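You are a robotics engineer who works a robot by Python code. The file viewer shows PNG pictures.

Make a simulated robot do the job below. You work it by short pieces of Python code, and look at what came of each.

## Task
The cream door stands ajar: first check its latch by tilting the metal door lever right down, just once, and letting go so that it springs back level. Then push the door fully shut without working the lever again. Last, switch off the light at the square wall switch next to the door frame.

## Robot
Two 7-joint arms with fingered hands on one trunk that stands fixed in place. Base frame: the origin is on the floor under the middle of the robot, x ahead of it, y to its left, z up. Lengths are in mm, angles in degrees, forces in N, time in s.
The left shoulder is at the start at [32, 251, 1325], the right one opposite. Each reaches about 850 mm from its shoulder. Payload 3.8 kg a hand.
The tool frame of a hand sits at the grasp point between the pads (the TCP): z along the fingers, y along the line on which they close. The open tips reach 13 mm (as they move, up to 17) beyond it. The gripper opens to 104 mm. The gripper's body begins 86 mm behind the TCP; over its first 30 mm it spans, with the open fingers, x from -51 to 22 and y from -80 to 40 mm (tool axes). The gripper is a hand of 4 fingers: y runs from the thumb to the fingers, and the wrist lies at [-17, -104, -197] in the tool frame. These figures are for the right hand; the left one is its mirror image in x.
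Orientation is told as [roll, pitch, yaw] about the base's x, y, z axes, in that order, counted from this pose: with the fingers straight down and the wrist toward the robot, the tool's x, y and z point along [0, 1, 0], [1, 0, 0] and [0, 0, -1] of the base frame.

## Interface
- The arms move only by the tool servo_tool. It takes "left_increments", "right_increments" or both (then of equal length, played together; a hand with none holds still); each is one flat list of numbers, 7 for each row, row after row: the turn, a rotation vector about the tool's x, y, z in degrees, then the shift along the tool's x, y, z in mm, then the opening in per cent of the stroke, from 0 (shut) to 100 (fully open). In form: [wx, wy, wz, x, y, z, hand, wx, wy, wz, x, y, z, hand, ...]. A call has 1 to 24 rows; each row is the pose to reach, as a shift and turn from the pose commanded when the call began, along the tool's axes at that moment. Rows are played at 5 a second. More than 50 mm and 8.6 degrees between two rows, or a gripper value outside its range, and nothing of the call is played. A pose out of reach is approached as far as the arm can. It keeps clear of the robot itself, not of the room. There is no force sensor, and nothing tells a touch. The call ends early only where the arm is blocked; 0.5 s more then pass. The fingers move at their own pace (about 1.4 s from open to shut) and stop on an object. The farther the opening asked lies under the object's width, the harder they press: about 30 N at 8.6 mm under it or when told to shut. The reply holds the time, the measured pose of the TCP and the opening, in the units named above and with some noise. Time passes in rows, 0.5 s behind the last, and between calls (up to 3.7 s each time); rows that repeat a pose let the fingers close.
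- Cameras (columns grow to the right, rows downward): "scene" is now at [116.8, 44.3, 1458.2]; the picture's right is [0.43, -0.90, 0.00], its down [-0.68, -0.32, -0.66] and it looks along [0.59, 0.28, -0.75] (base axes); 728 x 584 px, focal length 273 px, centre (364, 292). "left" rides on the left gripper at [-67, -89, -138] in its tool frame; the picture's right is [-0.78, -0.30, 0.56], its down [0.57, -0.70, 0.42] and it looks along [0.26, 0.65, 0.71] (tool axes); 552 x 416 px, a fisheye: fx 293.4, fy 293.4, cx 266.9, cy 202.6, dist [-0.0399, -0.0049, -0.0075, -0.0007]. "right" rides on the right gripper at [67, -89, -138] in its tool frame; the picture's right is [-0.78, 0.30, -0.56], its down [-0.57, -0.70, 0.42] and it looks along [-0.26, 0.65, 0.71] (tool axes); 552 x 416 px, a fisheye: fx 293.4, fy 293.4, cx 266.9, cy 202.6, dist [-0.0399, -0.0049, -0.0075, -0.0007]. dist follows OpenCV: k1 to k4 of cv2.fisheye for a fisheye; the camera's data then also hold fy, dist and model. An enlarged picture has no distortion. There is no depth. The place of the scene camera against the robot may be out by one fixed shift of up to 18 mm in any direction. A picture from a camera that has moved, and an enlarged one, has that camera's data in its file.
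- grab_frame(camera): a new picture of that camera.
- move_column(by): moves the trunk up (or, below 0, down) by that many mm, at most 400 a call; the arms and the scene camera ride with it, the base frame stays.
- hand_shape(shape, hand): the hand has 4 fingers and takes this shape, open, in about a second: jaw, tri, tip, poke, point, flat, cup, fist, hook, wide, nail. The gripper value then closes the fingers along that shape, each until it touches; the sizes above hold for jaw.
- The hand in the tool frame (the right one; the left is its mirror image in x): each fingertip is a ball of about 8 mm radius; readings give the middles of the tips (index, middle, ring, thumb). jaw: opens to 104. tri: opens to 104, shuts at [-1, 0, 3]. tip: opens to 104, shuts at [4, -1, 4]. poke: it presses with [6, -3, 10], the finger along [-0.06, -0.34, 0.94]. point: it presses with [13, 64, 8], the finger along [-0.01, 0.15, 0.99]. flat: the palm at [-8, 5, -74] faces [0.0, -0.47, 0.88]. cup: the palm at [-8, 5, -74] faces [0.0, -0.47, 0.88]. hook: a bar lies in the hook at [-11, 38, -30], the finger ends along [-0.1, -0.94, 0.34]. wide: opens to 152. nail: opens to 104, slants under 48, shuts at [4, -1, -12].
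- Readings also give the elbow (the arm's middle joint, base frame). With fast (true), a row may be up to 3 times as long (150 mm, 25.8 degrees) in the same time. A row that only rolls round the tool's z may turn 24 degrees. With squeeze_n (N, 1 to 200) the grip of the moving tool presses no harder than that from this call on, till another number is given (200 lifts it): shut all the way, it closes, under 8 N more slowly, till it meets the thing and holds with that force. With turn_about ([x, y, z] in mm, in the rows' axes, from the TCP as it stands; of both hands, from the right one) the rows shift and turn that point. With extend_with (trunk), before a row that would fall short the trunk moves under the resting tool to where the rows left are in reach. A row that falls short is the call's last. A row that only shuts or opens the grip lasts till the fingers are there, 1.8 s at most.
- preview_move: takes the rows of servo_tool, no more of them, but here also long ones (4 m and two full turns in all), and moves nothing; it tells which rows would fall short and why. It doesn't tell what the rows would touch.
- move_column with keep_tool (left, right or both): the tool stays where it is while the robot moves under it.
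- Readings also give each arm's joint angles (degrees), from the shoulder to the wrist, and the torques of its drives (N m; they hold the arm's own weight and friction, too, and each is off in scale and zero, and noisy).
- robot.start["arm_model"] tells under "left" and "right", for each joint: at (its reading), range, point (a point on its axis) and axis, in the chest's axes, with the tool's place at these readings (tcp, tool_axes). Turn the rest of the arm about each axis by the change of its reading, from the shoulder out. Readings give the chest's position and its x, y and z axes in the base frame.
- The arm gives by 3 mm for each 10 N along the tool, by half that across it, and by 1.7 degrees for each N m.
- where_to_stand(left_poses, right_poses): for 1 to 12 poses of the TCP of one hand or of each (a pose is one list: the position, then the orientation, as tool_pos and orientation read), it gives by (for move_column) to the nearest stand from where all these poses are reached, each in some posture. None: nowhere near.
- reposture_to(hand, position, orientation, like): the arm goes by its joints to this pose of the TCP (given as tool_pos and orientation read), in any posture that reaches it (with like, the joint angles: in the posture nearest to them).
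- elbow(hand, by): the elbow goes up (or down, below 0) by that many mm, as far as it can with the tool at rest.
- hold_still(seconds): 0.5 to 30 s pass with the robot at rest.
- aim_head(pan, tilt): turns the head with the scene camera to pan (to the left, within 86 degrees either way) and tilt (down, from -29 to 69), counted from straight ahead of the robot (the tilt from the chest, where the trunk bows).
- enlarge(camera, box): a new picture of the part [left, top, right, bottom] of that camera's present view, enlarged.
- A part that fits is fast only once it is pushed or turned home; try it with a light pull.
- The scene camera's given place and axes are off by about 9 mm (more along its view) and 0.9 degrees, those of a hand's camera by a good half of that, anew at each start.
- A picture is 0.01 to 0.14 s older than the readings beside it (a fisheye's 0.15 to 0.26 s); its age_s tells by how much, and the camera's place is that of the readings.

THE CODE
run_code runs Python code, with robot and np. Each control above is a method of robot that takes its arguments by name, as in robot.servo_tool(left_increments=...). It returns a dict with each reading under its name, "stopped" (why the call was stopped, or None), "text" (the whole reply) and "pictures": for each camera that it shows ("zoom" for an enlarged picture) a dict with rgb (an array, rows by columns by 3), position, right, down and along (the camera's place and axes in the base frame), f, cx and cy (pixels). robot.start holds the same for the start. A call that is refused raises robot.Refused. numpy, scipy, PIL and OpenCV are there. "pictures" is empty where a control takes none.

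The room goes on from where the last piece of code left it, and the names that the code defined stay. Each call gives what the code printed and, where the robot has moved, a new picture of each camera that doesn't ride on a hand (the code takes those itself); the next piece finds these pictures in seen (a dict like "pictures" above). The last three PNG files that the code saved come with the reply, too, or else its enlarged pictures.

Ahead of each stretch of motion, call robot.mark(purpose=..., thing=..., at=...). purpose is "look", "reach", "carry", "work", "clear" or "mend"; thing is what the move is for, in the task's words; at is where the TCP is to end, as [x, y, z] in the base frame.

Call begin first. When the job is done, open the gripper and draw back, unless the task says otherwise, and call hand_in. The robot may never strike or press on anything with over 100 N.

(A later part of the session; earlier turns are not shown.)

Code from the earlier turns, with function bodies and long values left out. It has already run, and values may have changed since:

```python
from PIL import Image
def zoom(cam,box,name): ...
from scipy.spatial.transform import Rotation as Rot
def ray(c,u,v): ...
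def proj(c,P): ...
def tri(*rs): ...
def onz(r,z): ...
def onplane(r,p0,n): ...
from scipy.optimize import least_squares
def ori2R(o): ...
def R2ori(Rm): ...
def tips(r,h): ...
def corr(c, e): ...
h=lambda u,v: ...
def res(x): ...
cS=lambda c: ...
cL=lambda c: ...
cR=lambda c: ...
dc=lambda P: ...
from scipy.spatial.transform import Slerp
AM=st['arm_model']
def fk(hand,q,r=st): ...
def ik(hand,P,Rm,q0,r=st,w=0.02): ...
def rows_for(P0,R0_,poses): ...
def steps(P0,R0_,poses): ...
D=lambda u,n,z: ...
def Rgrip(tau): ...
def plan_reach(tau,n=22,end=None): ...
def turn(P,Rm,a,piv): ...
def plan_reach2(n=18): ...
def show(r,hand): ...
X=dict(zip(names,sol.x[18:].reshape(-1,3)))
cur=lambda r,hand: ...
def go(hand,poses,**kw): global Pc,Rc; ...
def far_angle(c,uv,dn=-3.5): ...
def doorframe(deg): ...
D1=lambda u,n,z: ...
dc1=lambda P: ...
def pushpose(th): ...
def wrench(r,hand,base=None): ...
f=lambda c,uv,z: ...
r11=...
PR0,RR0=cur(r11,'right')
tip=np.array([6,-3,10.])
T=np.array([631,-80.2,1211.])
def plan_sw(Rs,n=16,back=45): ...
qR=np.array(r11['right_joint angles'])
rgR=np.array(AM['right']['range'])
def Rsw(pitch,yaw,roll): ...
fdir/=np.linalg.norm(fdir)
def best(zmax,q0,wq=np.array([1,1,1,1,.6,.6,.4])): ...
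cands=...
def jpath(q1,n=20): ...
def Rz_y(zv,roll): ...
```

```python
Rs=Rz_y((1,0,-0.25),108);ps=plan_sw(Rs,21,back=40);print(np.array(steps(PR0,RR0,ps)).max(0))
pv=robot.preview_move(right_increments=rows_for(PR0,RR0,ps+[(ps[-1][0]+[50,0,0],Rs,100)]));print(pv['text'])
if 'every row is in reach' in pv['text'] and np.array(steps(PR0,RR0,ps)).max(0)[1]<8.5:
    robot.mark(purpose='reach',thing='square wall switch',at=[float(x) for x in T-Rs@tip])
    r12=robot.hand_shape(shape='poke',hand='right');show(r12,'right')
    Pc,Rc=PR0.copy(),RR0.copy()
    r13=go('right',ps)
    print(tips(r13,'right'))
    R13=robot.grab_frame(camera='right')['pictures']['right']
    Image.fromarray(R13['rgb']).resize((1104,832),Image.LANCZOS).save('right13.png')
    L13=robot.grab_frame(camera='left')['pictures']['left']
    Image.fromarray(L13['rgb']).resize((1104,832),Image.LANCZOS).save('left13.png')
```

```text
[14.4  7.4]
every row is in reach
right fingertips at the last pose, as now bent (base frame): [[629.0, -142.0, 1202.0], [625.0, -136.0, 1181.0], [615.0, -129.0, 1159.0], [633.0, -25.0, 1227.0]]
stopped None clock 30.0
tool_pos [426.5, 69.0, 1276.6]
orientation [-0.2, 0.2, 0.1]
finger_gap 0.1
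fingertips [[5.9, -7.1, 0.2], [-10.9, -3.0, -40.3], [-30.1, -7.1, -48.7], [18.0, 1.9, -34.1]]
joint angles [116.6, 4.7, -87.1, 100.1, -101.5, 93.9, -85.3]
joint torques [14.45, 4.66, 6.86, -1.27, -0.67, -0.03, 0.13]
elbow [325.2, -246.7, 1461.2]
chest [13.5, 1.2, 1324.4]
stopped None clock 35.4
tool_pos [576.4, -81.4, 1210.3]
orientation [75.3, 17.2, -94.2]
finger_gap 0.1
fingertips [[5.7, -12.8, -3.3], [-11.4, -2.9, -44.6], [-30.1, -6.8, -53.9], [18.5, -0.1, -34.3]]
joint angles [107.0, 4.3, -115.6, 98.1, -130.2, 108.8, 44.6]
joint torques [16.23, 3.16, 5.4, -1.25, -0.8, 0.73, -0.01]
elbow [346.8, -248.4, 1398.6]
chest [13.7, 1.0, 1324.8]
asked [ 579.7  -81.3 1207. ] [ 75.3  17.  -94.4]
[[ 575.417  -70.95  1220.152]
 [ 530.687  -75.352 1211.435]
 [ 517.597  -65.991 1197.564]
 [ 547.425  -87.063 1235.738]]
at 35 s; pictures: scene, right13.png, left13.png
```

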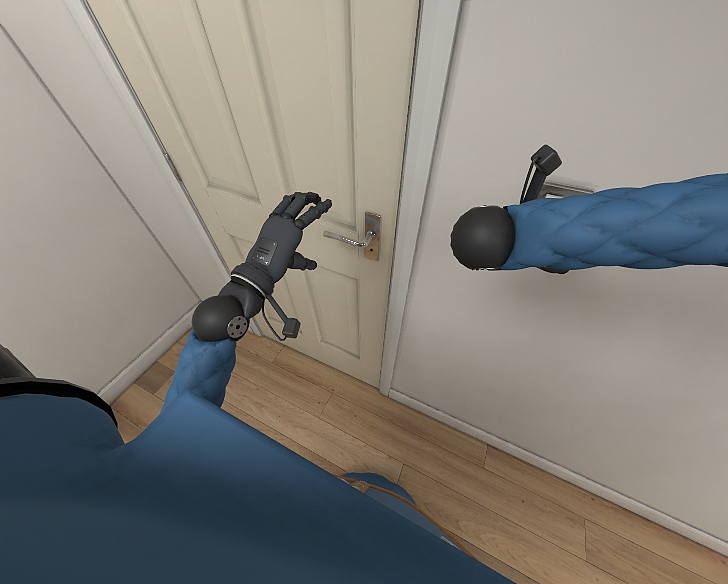

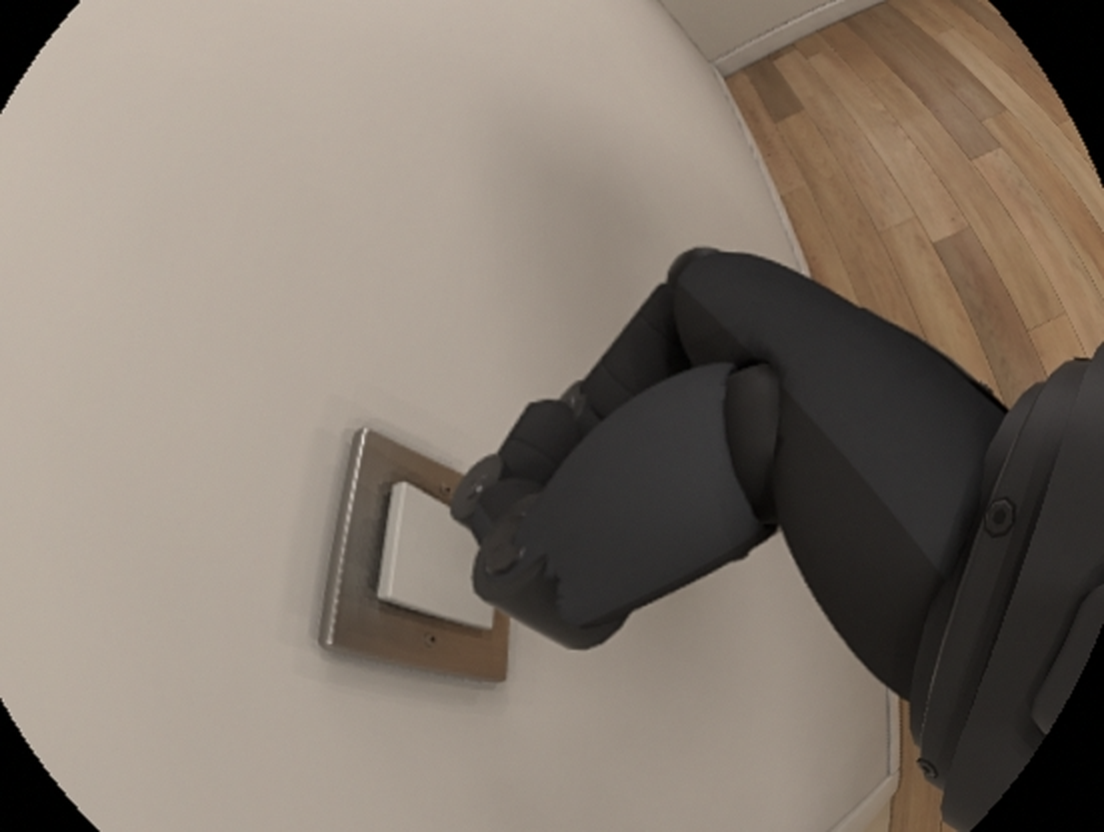

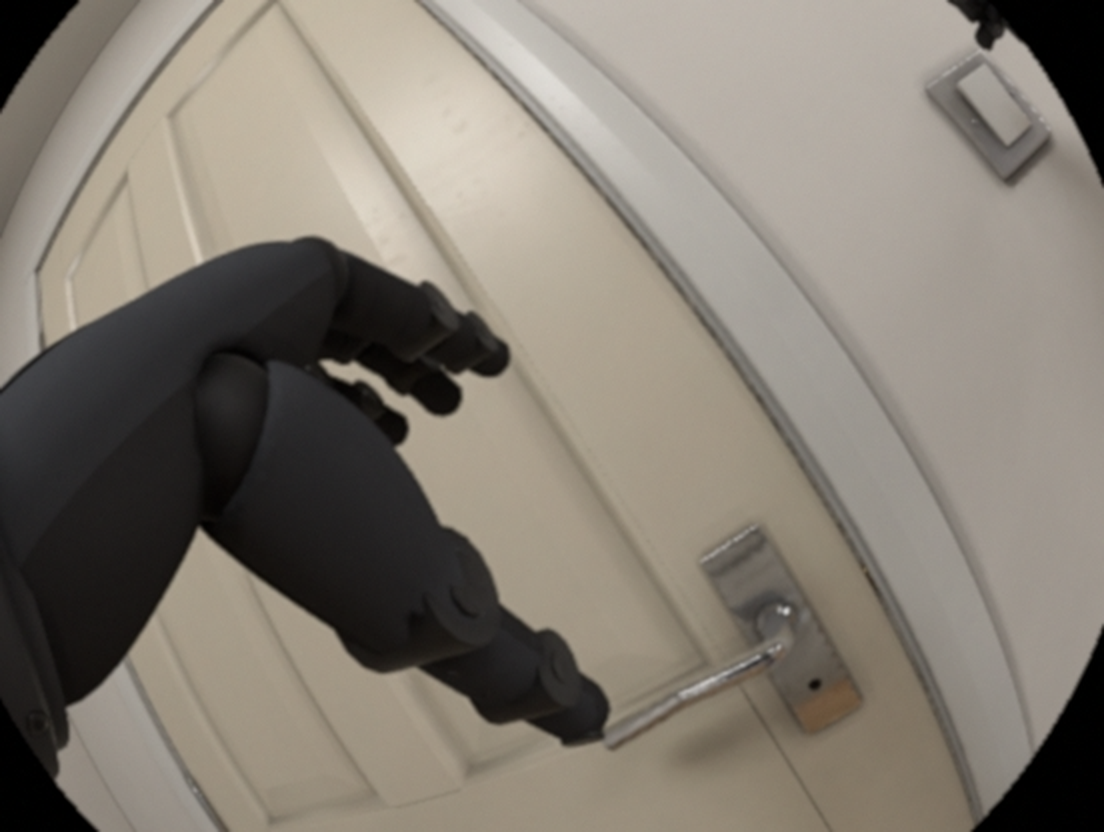

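```python
Z45=zoom('right',[150,190,290,350],'z45')
Z46=zoom('left',[455,0,535,95],'z46')
for n in ['sL','sR','rTL','rTR','rBL','rBR']: print(n,proj(cR(Z45),X[n]).round(),proj(cL(Z46),X[n]).round())
tp=tips(r13,'right')[0];print('tip',proj(cR(Z45),tp).round(),proj(cL(Z46),tp).round())
print(fk('right',r13['right_joint angles'],r13)[0],fk('right',r12['right_joint angles'],r12)[0])
print(r12['text'])
```

```text
z45 (552, 552, 3) {'position': array([ 465.9,  -17.1, 1330. ]), 'right': array([-0.743, -0.049, -0.667]), 'down': array([ 0.326,  0.845, -0.424]), 'along': array([ 0.584, -0.533, -0.612]), 'f': 855.5, 'cx': 441.7, 'cy': 38.9, 'age_s': 0.221}
z46 (552, 552, 3) {'position': array([ 280.8,  228.8, 1136.6]), 'right': array([ 0.353, -0.775, -0.525]), 'down': array([ 0.045,  0.574, -0.818]), 'along': array([0.934, 0.265, 0.237]), 'f': 329.7, 'cx': -155.3, 'cy': 706.9, 'age_s': 0.188}
sL [276. 389.] [220. 469.]
sR [308. 148.] [308. 406.]
rTL [213. 316.] [216. 429.]
rTR [246. 136.] [276. 383.]
rBL [372. 366.] [265. 479.]
rBR [385. 208.] [329. 435.]
tip [391. 209.] [296. 343.]
[ 575.111  -82.949 1212.046] [ 422.923   67.516 1279.445]
clock: 30.0
left_tool_pos: [445.1, 296.7, 1150.0]
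left_orientation: [0.2, -62.1, -0.1]
left_finger_gap: 101.8
left_shape: jaw
left_fingertips: [[-11.6, 59.6, 2.9], [11.2, 59.9, 3.2], [35.5, 60.5, 1.2], [-0.2, -60.0, 1.3]]
left_joint angles: [-16.5, 4.2, 13.0, 141.1, 23.0, -25.1, -11.4]
left_joint torques: [3.79, 1.58, 1.25, 6.08, 0.03, 1.54, -0.03]
left_elbow: [-44.6, 282.0, 1010.4]
right_tool_pos: [426.5, 69.0, 1276.6]
right_orientation: [-0.2, 0.2, 0.1]
right_finger_gap: 0.1
right_shape: poke
right_fingertips: [[5.9, -7.1, 0.2], [-10.9, -3.0, -40.3], [-30.1, -7.1, -48.7], [18.0, 1.9, -34.1]]
right_joint angles: [116.6, 4.7, -87.1, 100.1, -101.5, 93.9, -85.3]
right_joint torques: [14.45, 4.66, 6.86, -1.27, -0.67, -0.03, 0.13]
right_elbow: [325.2, -246.7, 1461.2]
trunk travel left (down, up): [-475.0, 281.0]
chest position: [13.5, 1.2, 1324.4]
chest axes: [[0.9995, 0.0, -0.0329], [0.0, 1.0, -0.0007], [0.0329, 0.0007, 0.9995]]
head pan, tilt: [25.5, 48.7]
at 35 s; pictures: z45.png, z46.png
```

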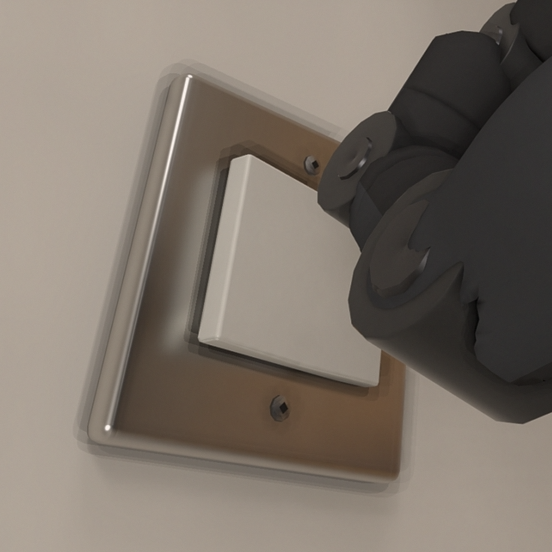

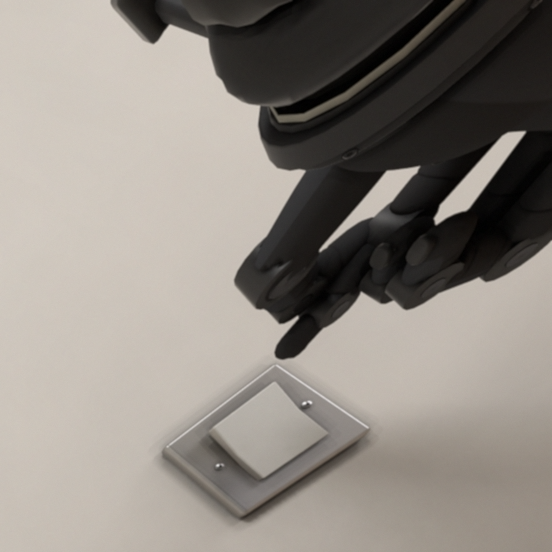

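```python
d=np.array([635.3+2.5-8,-80.5,1211.5])-tp;print(d)
Pa=Pc.copy()
ps=[(Pa+[d[0]*kx,d[1]*k,d[2]*k],Rc,100) for kx,k in ((0.12,0.2),(0.32,0.55),(0.54,0.85),(0.72,1),(0.84,1),(0.93,1),(1,1))]
robot.mark(purpose='work',thing='square wall switch',at=[float(x) for x in ps[-1][0]])
r14=go('right',ps);print(tips(r14,'right'))
Z47=zoom('right',[150,190,310,370],'z47')
Z48=zoom('left',[455,0,535,95],'z48')
```

```text
[54.383 -9.55  -8.652]
stopped None clock 37.3
tool_pos [626.7, -90.7, 1201.0]
orientation [75.4, 17.0, -94.3]
finger_gap 0.1
fingertips [[5.7, -12.8, -3.3], [-11.4, -2.9, -44.6], [-30.1, -6.8, -53.9], [17.5, -1.1, -34.8]]
joint angles [105.0, 3.7, -117.9, 87.3, -133.3, 101.0, 39.0]
joint torques [17.02, 4.01, 4.68, -3.61, -1.56, -0.29, -0.04]
elbow [349.0, -245.1, 1382.3]
chest [11.8, -0.3, 1324.8]
asked [ 634.1  -90.8 1198.3] [ 75.3  17.  -94.4]
[[ 625.727  -80.213 1210.813]
 [ 580.999  -84.544 1202.049]
 [ 567.95   -75.205 1188.126]
 [ 597.033  -94.952 1225.905]]
z47 (552, 552, 3) {'position': array([ 514.6,  -25.8, 1322.4]), 'right': array([-0.739, -0.049, -0.671]), 'down': array([ 0.331,  0.842, -0.426]), 'along': array([ 0.587, -0.537, -0.606]), 'f': 733.1, 'cx': 394.6, 'cy': 33.3, 'age_s': 0.216}
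z48 (552, 552, 3) {'position': array([ 279. ,  228.3, 1135.1]), 'right': array([ 0.353, -0.775, -0.523]), 'down': array([ 0.046,  0.573, -0.818]), 'along': array([0.934, 0.265, 0.238]), 'f': 329.7, 'cx': -155.3, 'cy': 706.9, 'age_s': 0.183}
at 37 s; pictures: scene, z47.png, z48.png
```

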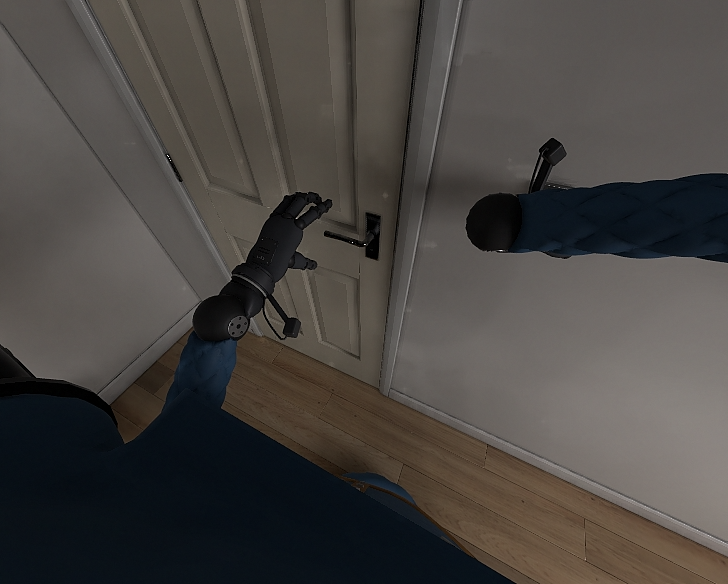

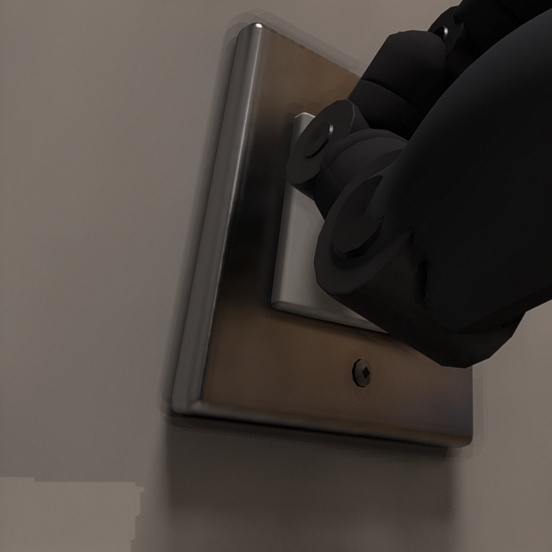

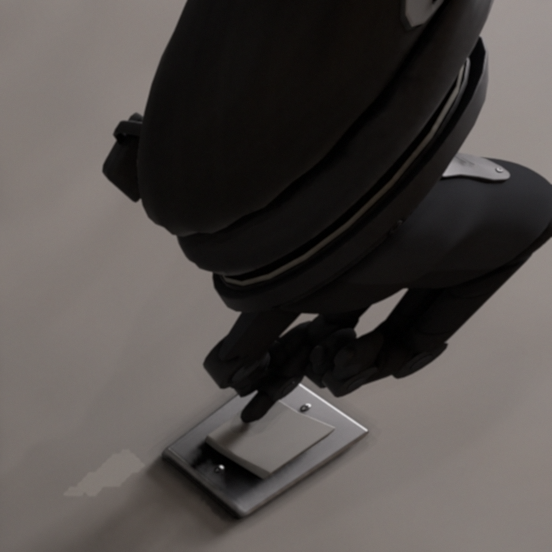

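```python
Pa=Pc.copy();sl=Slerp([0,1],Rot.from_matrix([Rc,RR0]))
ps=[(Pa+[-dx,dy,dz],sl(k).as_matrix(),100) for dx,dy,dz,k in ((6,0,0,0),(18,0,0,0),(37,2,1,0.015),(60,6,4,0.045),(84,12,8,0.085),(105,18,12,0.125),(121,23,16,0.16),(130,26,18,0.18))]
print(steps(Pc,Rc,ps))
pv=robot.preview_move(right_increments=rows_for(Pc,Rc,ps));print(pv['text'])
if 'every row is in reach' in pv['text']:
    robot.mark(purpose='clear',thing='square wall switch',at=[float(x) for x in ps[-1][0]])
    r15=go('right',ps)
    r16=robot.hand_shape(shape='jaw',hand='right');show(r16,'right');print(tips(r16,'right'))
    Z49=zoom('left',[455,0,535,95],'z49')
    Z50=zoom('scene',[310,190,430,290],'z50')
    Z51=zoom('scene',[230,300,410,420],'z51')
```

```text
[(6.0, 0.0), (12.0, 0.0), (19.1, 1.9), (23.5, 3.7), (25.1, 5.0), (22.2, 5.0), (17.2, 4.4), (9.7, 2.5)]
every row is in reach
right fingertips at the last pose, as now bent (base frame): [[500.0, -53.0, 1226.0], [457.0, -71.0, 1227.0], [440.0, -69.0, 1214.0], [478.0, -71.0, 1249.0]]
stopped None clock 39.4
tool_pos [501.2, -65.3, 1218.6]
orientation [65.7, 4.9, -79.9]
finger_gap 0.1
fingertips [[6.0, -12.5, -2.3], [-11.4, -2.9, -44.6], [-30.1, -6.8, -53.9], [18.2, -1.6, -32.7]]
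joint angles [116.8, 5.6, -117.4, 118.9, -124.4, 108.4, 37.2]
joint torques [15.19, 3.72, 5.75, -0.47, -0.6, 0.88, 0.04]
elbow [329.0, -254.2, 1448.3]
chest [14.9, 0.8, 1322.8]
asked [ 504.1  -64.8 1216.3] [ 65.3   4.9 -80.1]
stopped None clock 40.3
tool_pos [501.1, -65.5, 1218.7]
orientation [65.7, 4.9, -80.0]
finger_gap 94.9
fingertips [[11.2, 53.9, 3.8], [-10.9, 52.0, 3.9], [-33.6, 55.2, 1.4], [1.2, -58.2, 2.0]]
joint angles [116.8, 5.7, -117.4, 118.9, -124.4, 108.4, 37.2]
joint torques [14.13, 3.59, 5.6, -0.85, -0.62, 0.89, 0.03]
elbow [331.1, -253.8, 1448.5]
chest [14.8, 0.8, 1322.8]
[[ 518.503 -117.713 1222.708]
 [ 509.009 -115.714 1202.761]
 [ 497.827 -119.218 1182.9  ]
 [ 493.316   -8.014 1223.941]]
z49 (552, 552, 3) {'position': array([ 281.1,  229.3, 1135.6]), 'right': array([ 0.354, -0.774, -0.525]), 'down': array([ 0.044,  0.574, -0.818]), 'along': array([0.934, 0.267, 0.237]), 'f': 329.7, 'cx': -155.3, 'cy': 706.9, 'age_s': 0.174}
z50 (584, 728, 3) {'position': array([ 117. ,   43.2, 1457.7]), 'right': array([ 0.43 , -0.903, -0.   ]), 'down': array([-0.68 , -0.323, -0.658]), 'along': array([ 0.594,  0.283, -0.753]), 'f': 1594.1, 'cx': 329.0, 'cy': 595.7, 'age_s': 0.073}
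z51 (584, 728, 3) {'position': array([ 117. ,   43.2, 1457.7]), 'right': array([ 0.43 , -0.903, -0.   ]), 'down': array([-0.68 , -0.323, -0.658]), 'along': array([ 0.594,  0.283, -0.753]), 'f': 1104.0, 'cx': 542.0, 'cy': 17.0, 'age_s': 0.072}
at 41 s; pictures: scene, z49.png, z50.png, z51.png
```

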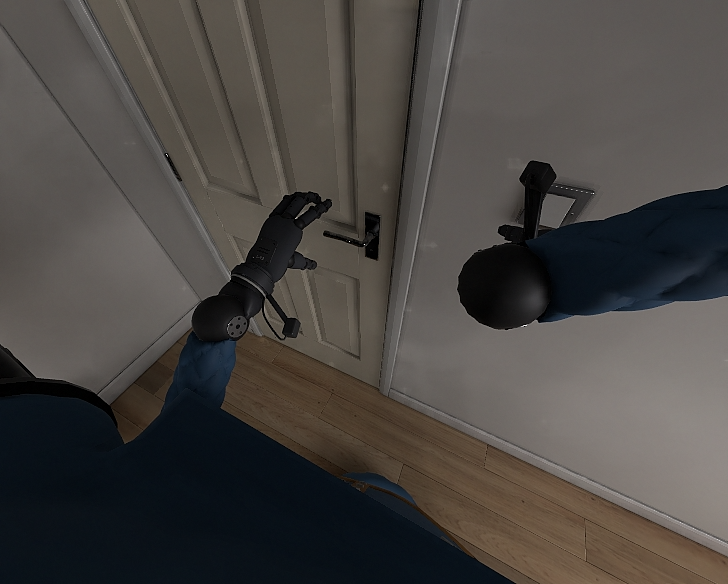

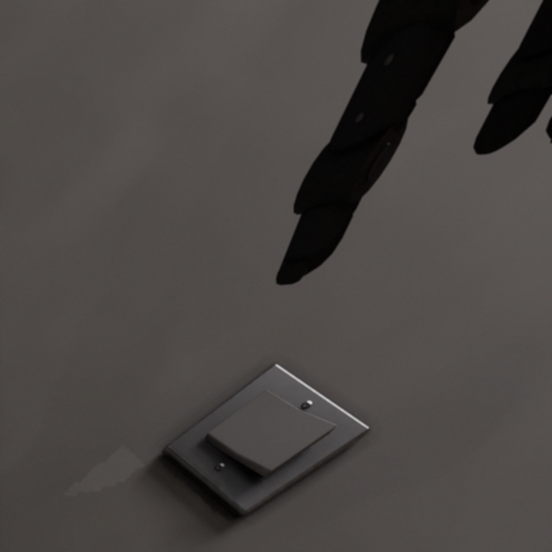

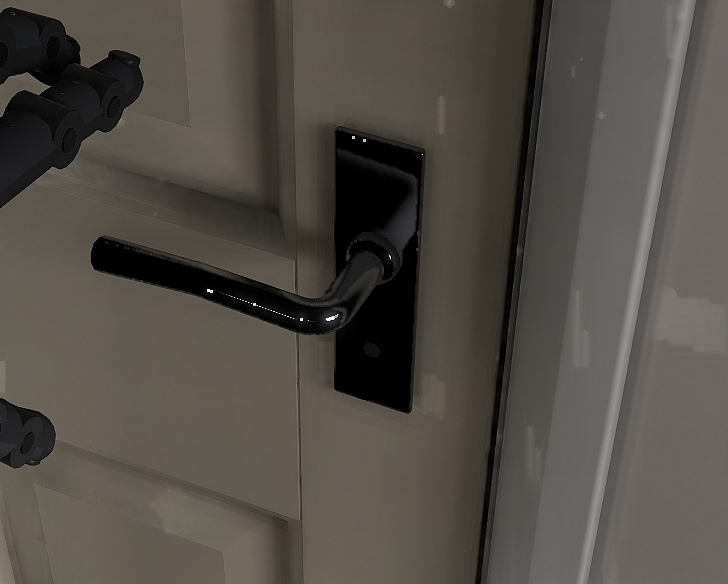

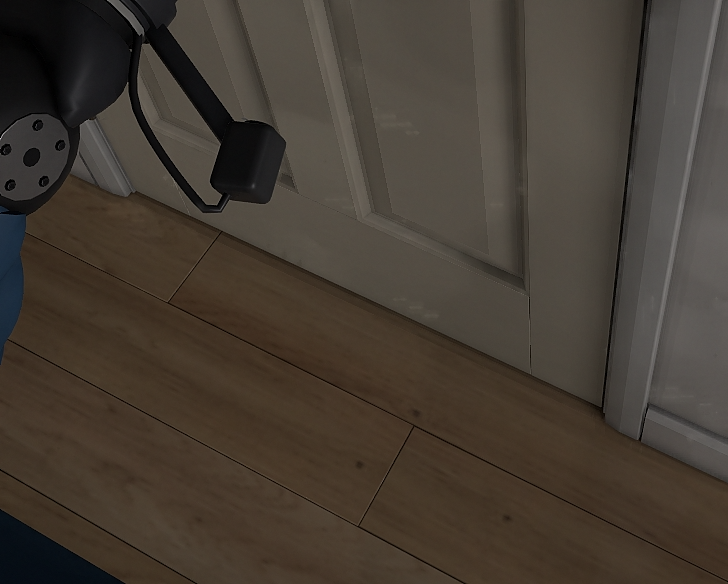

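Request:
hand_in()

```text
Handed in.
```

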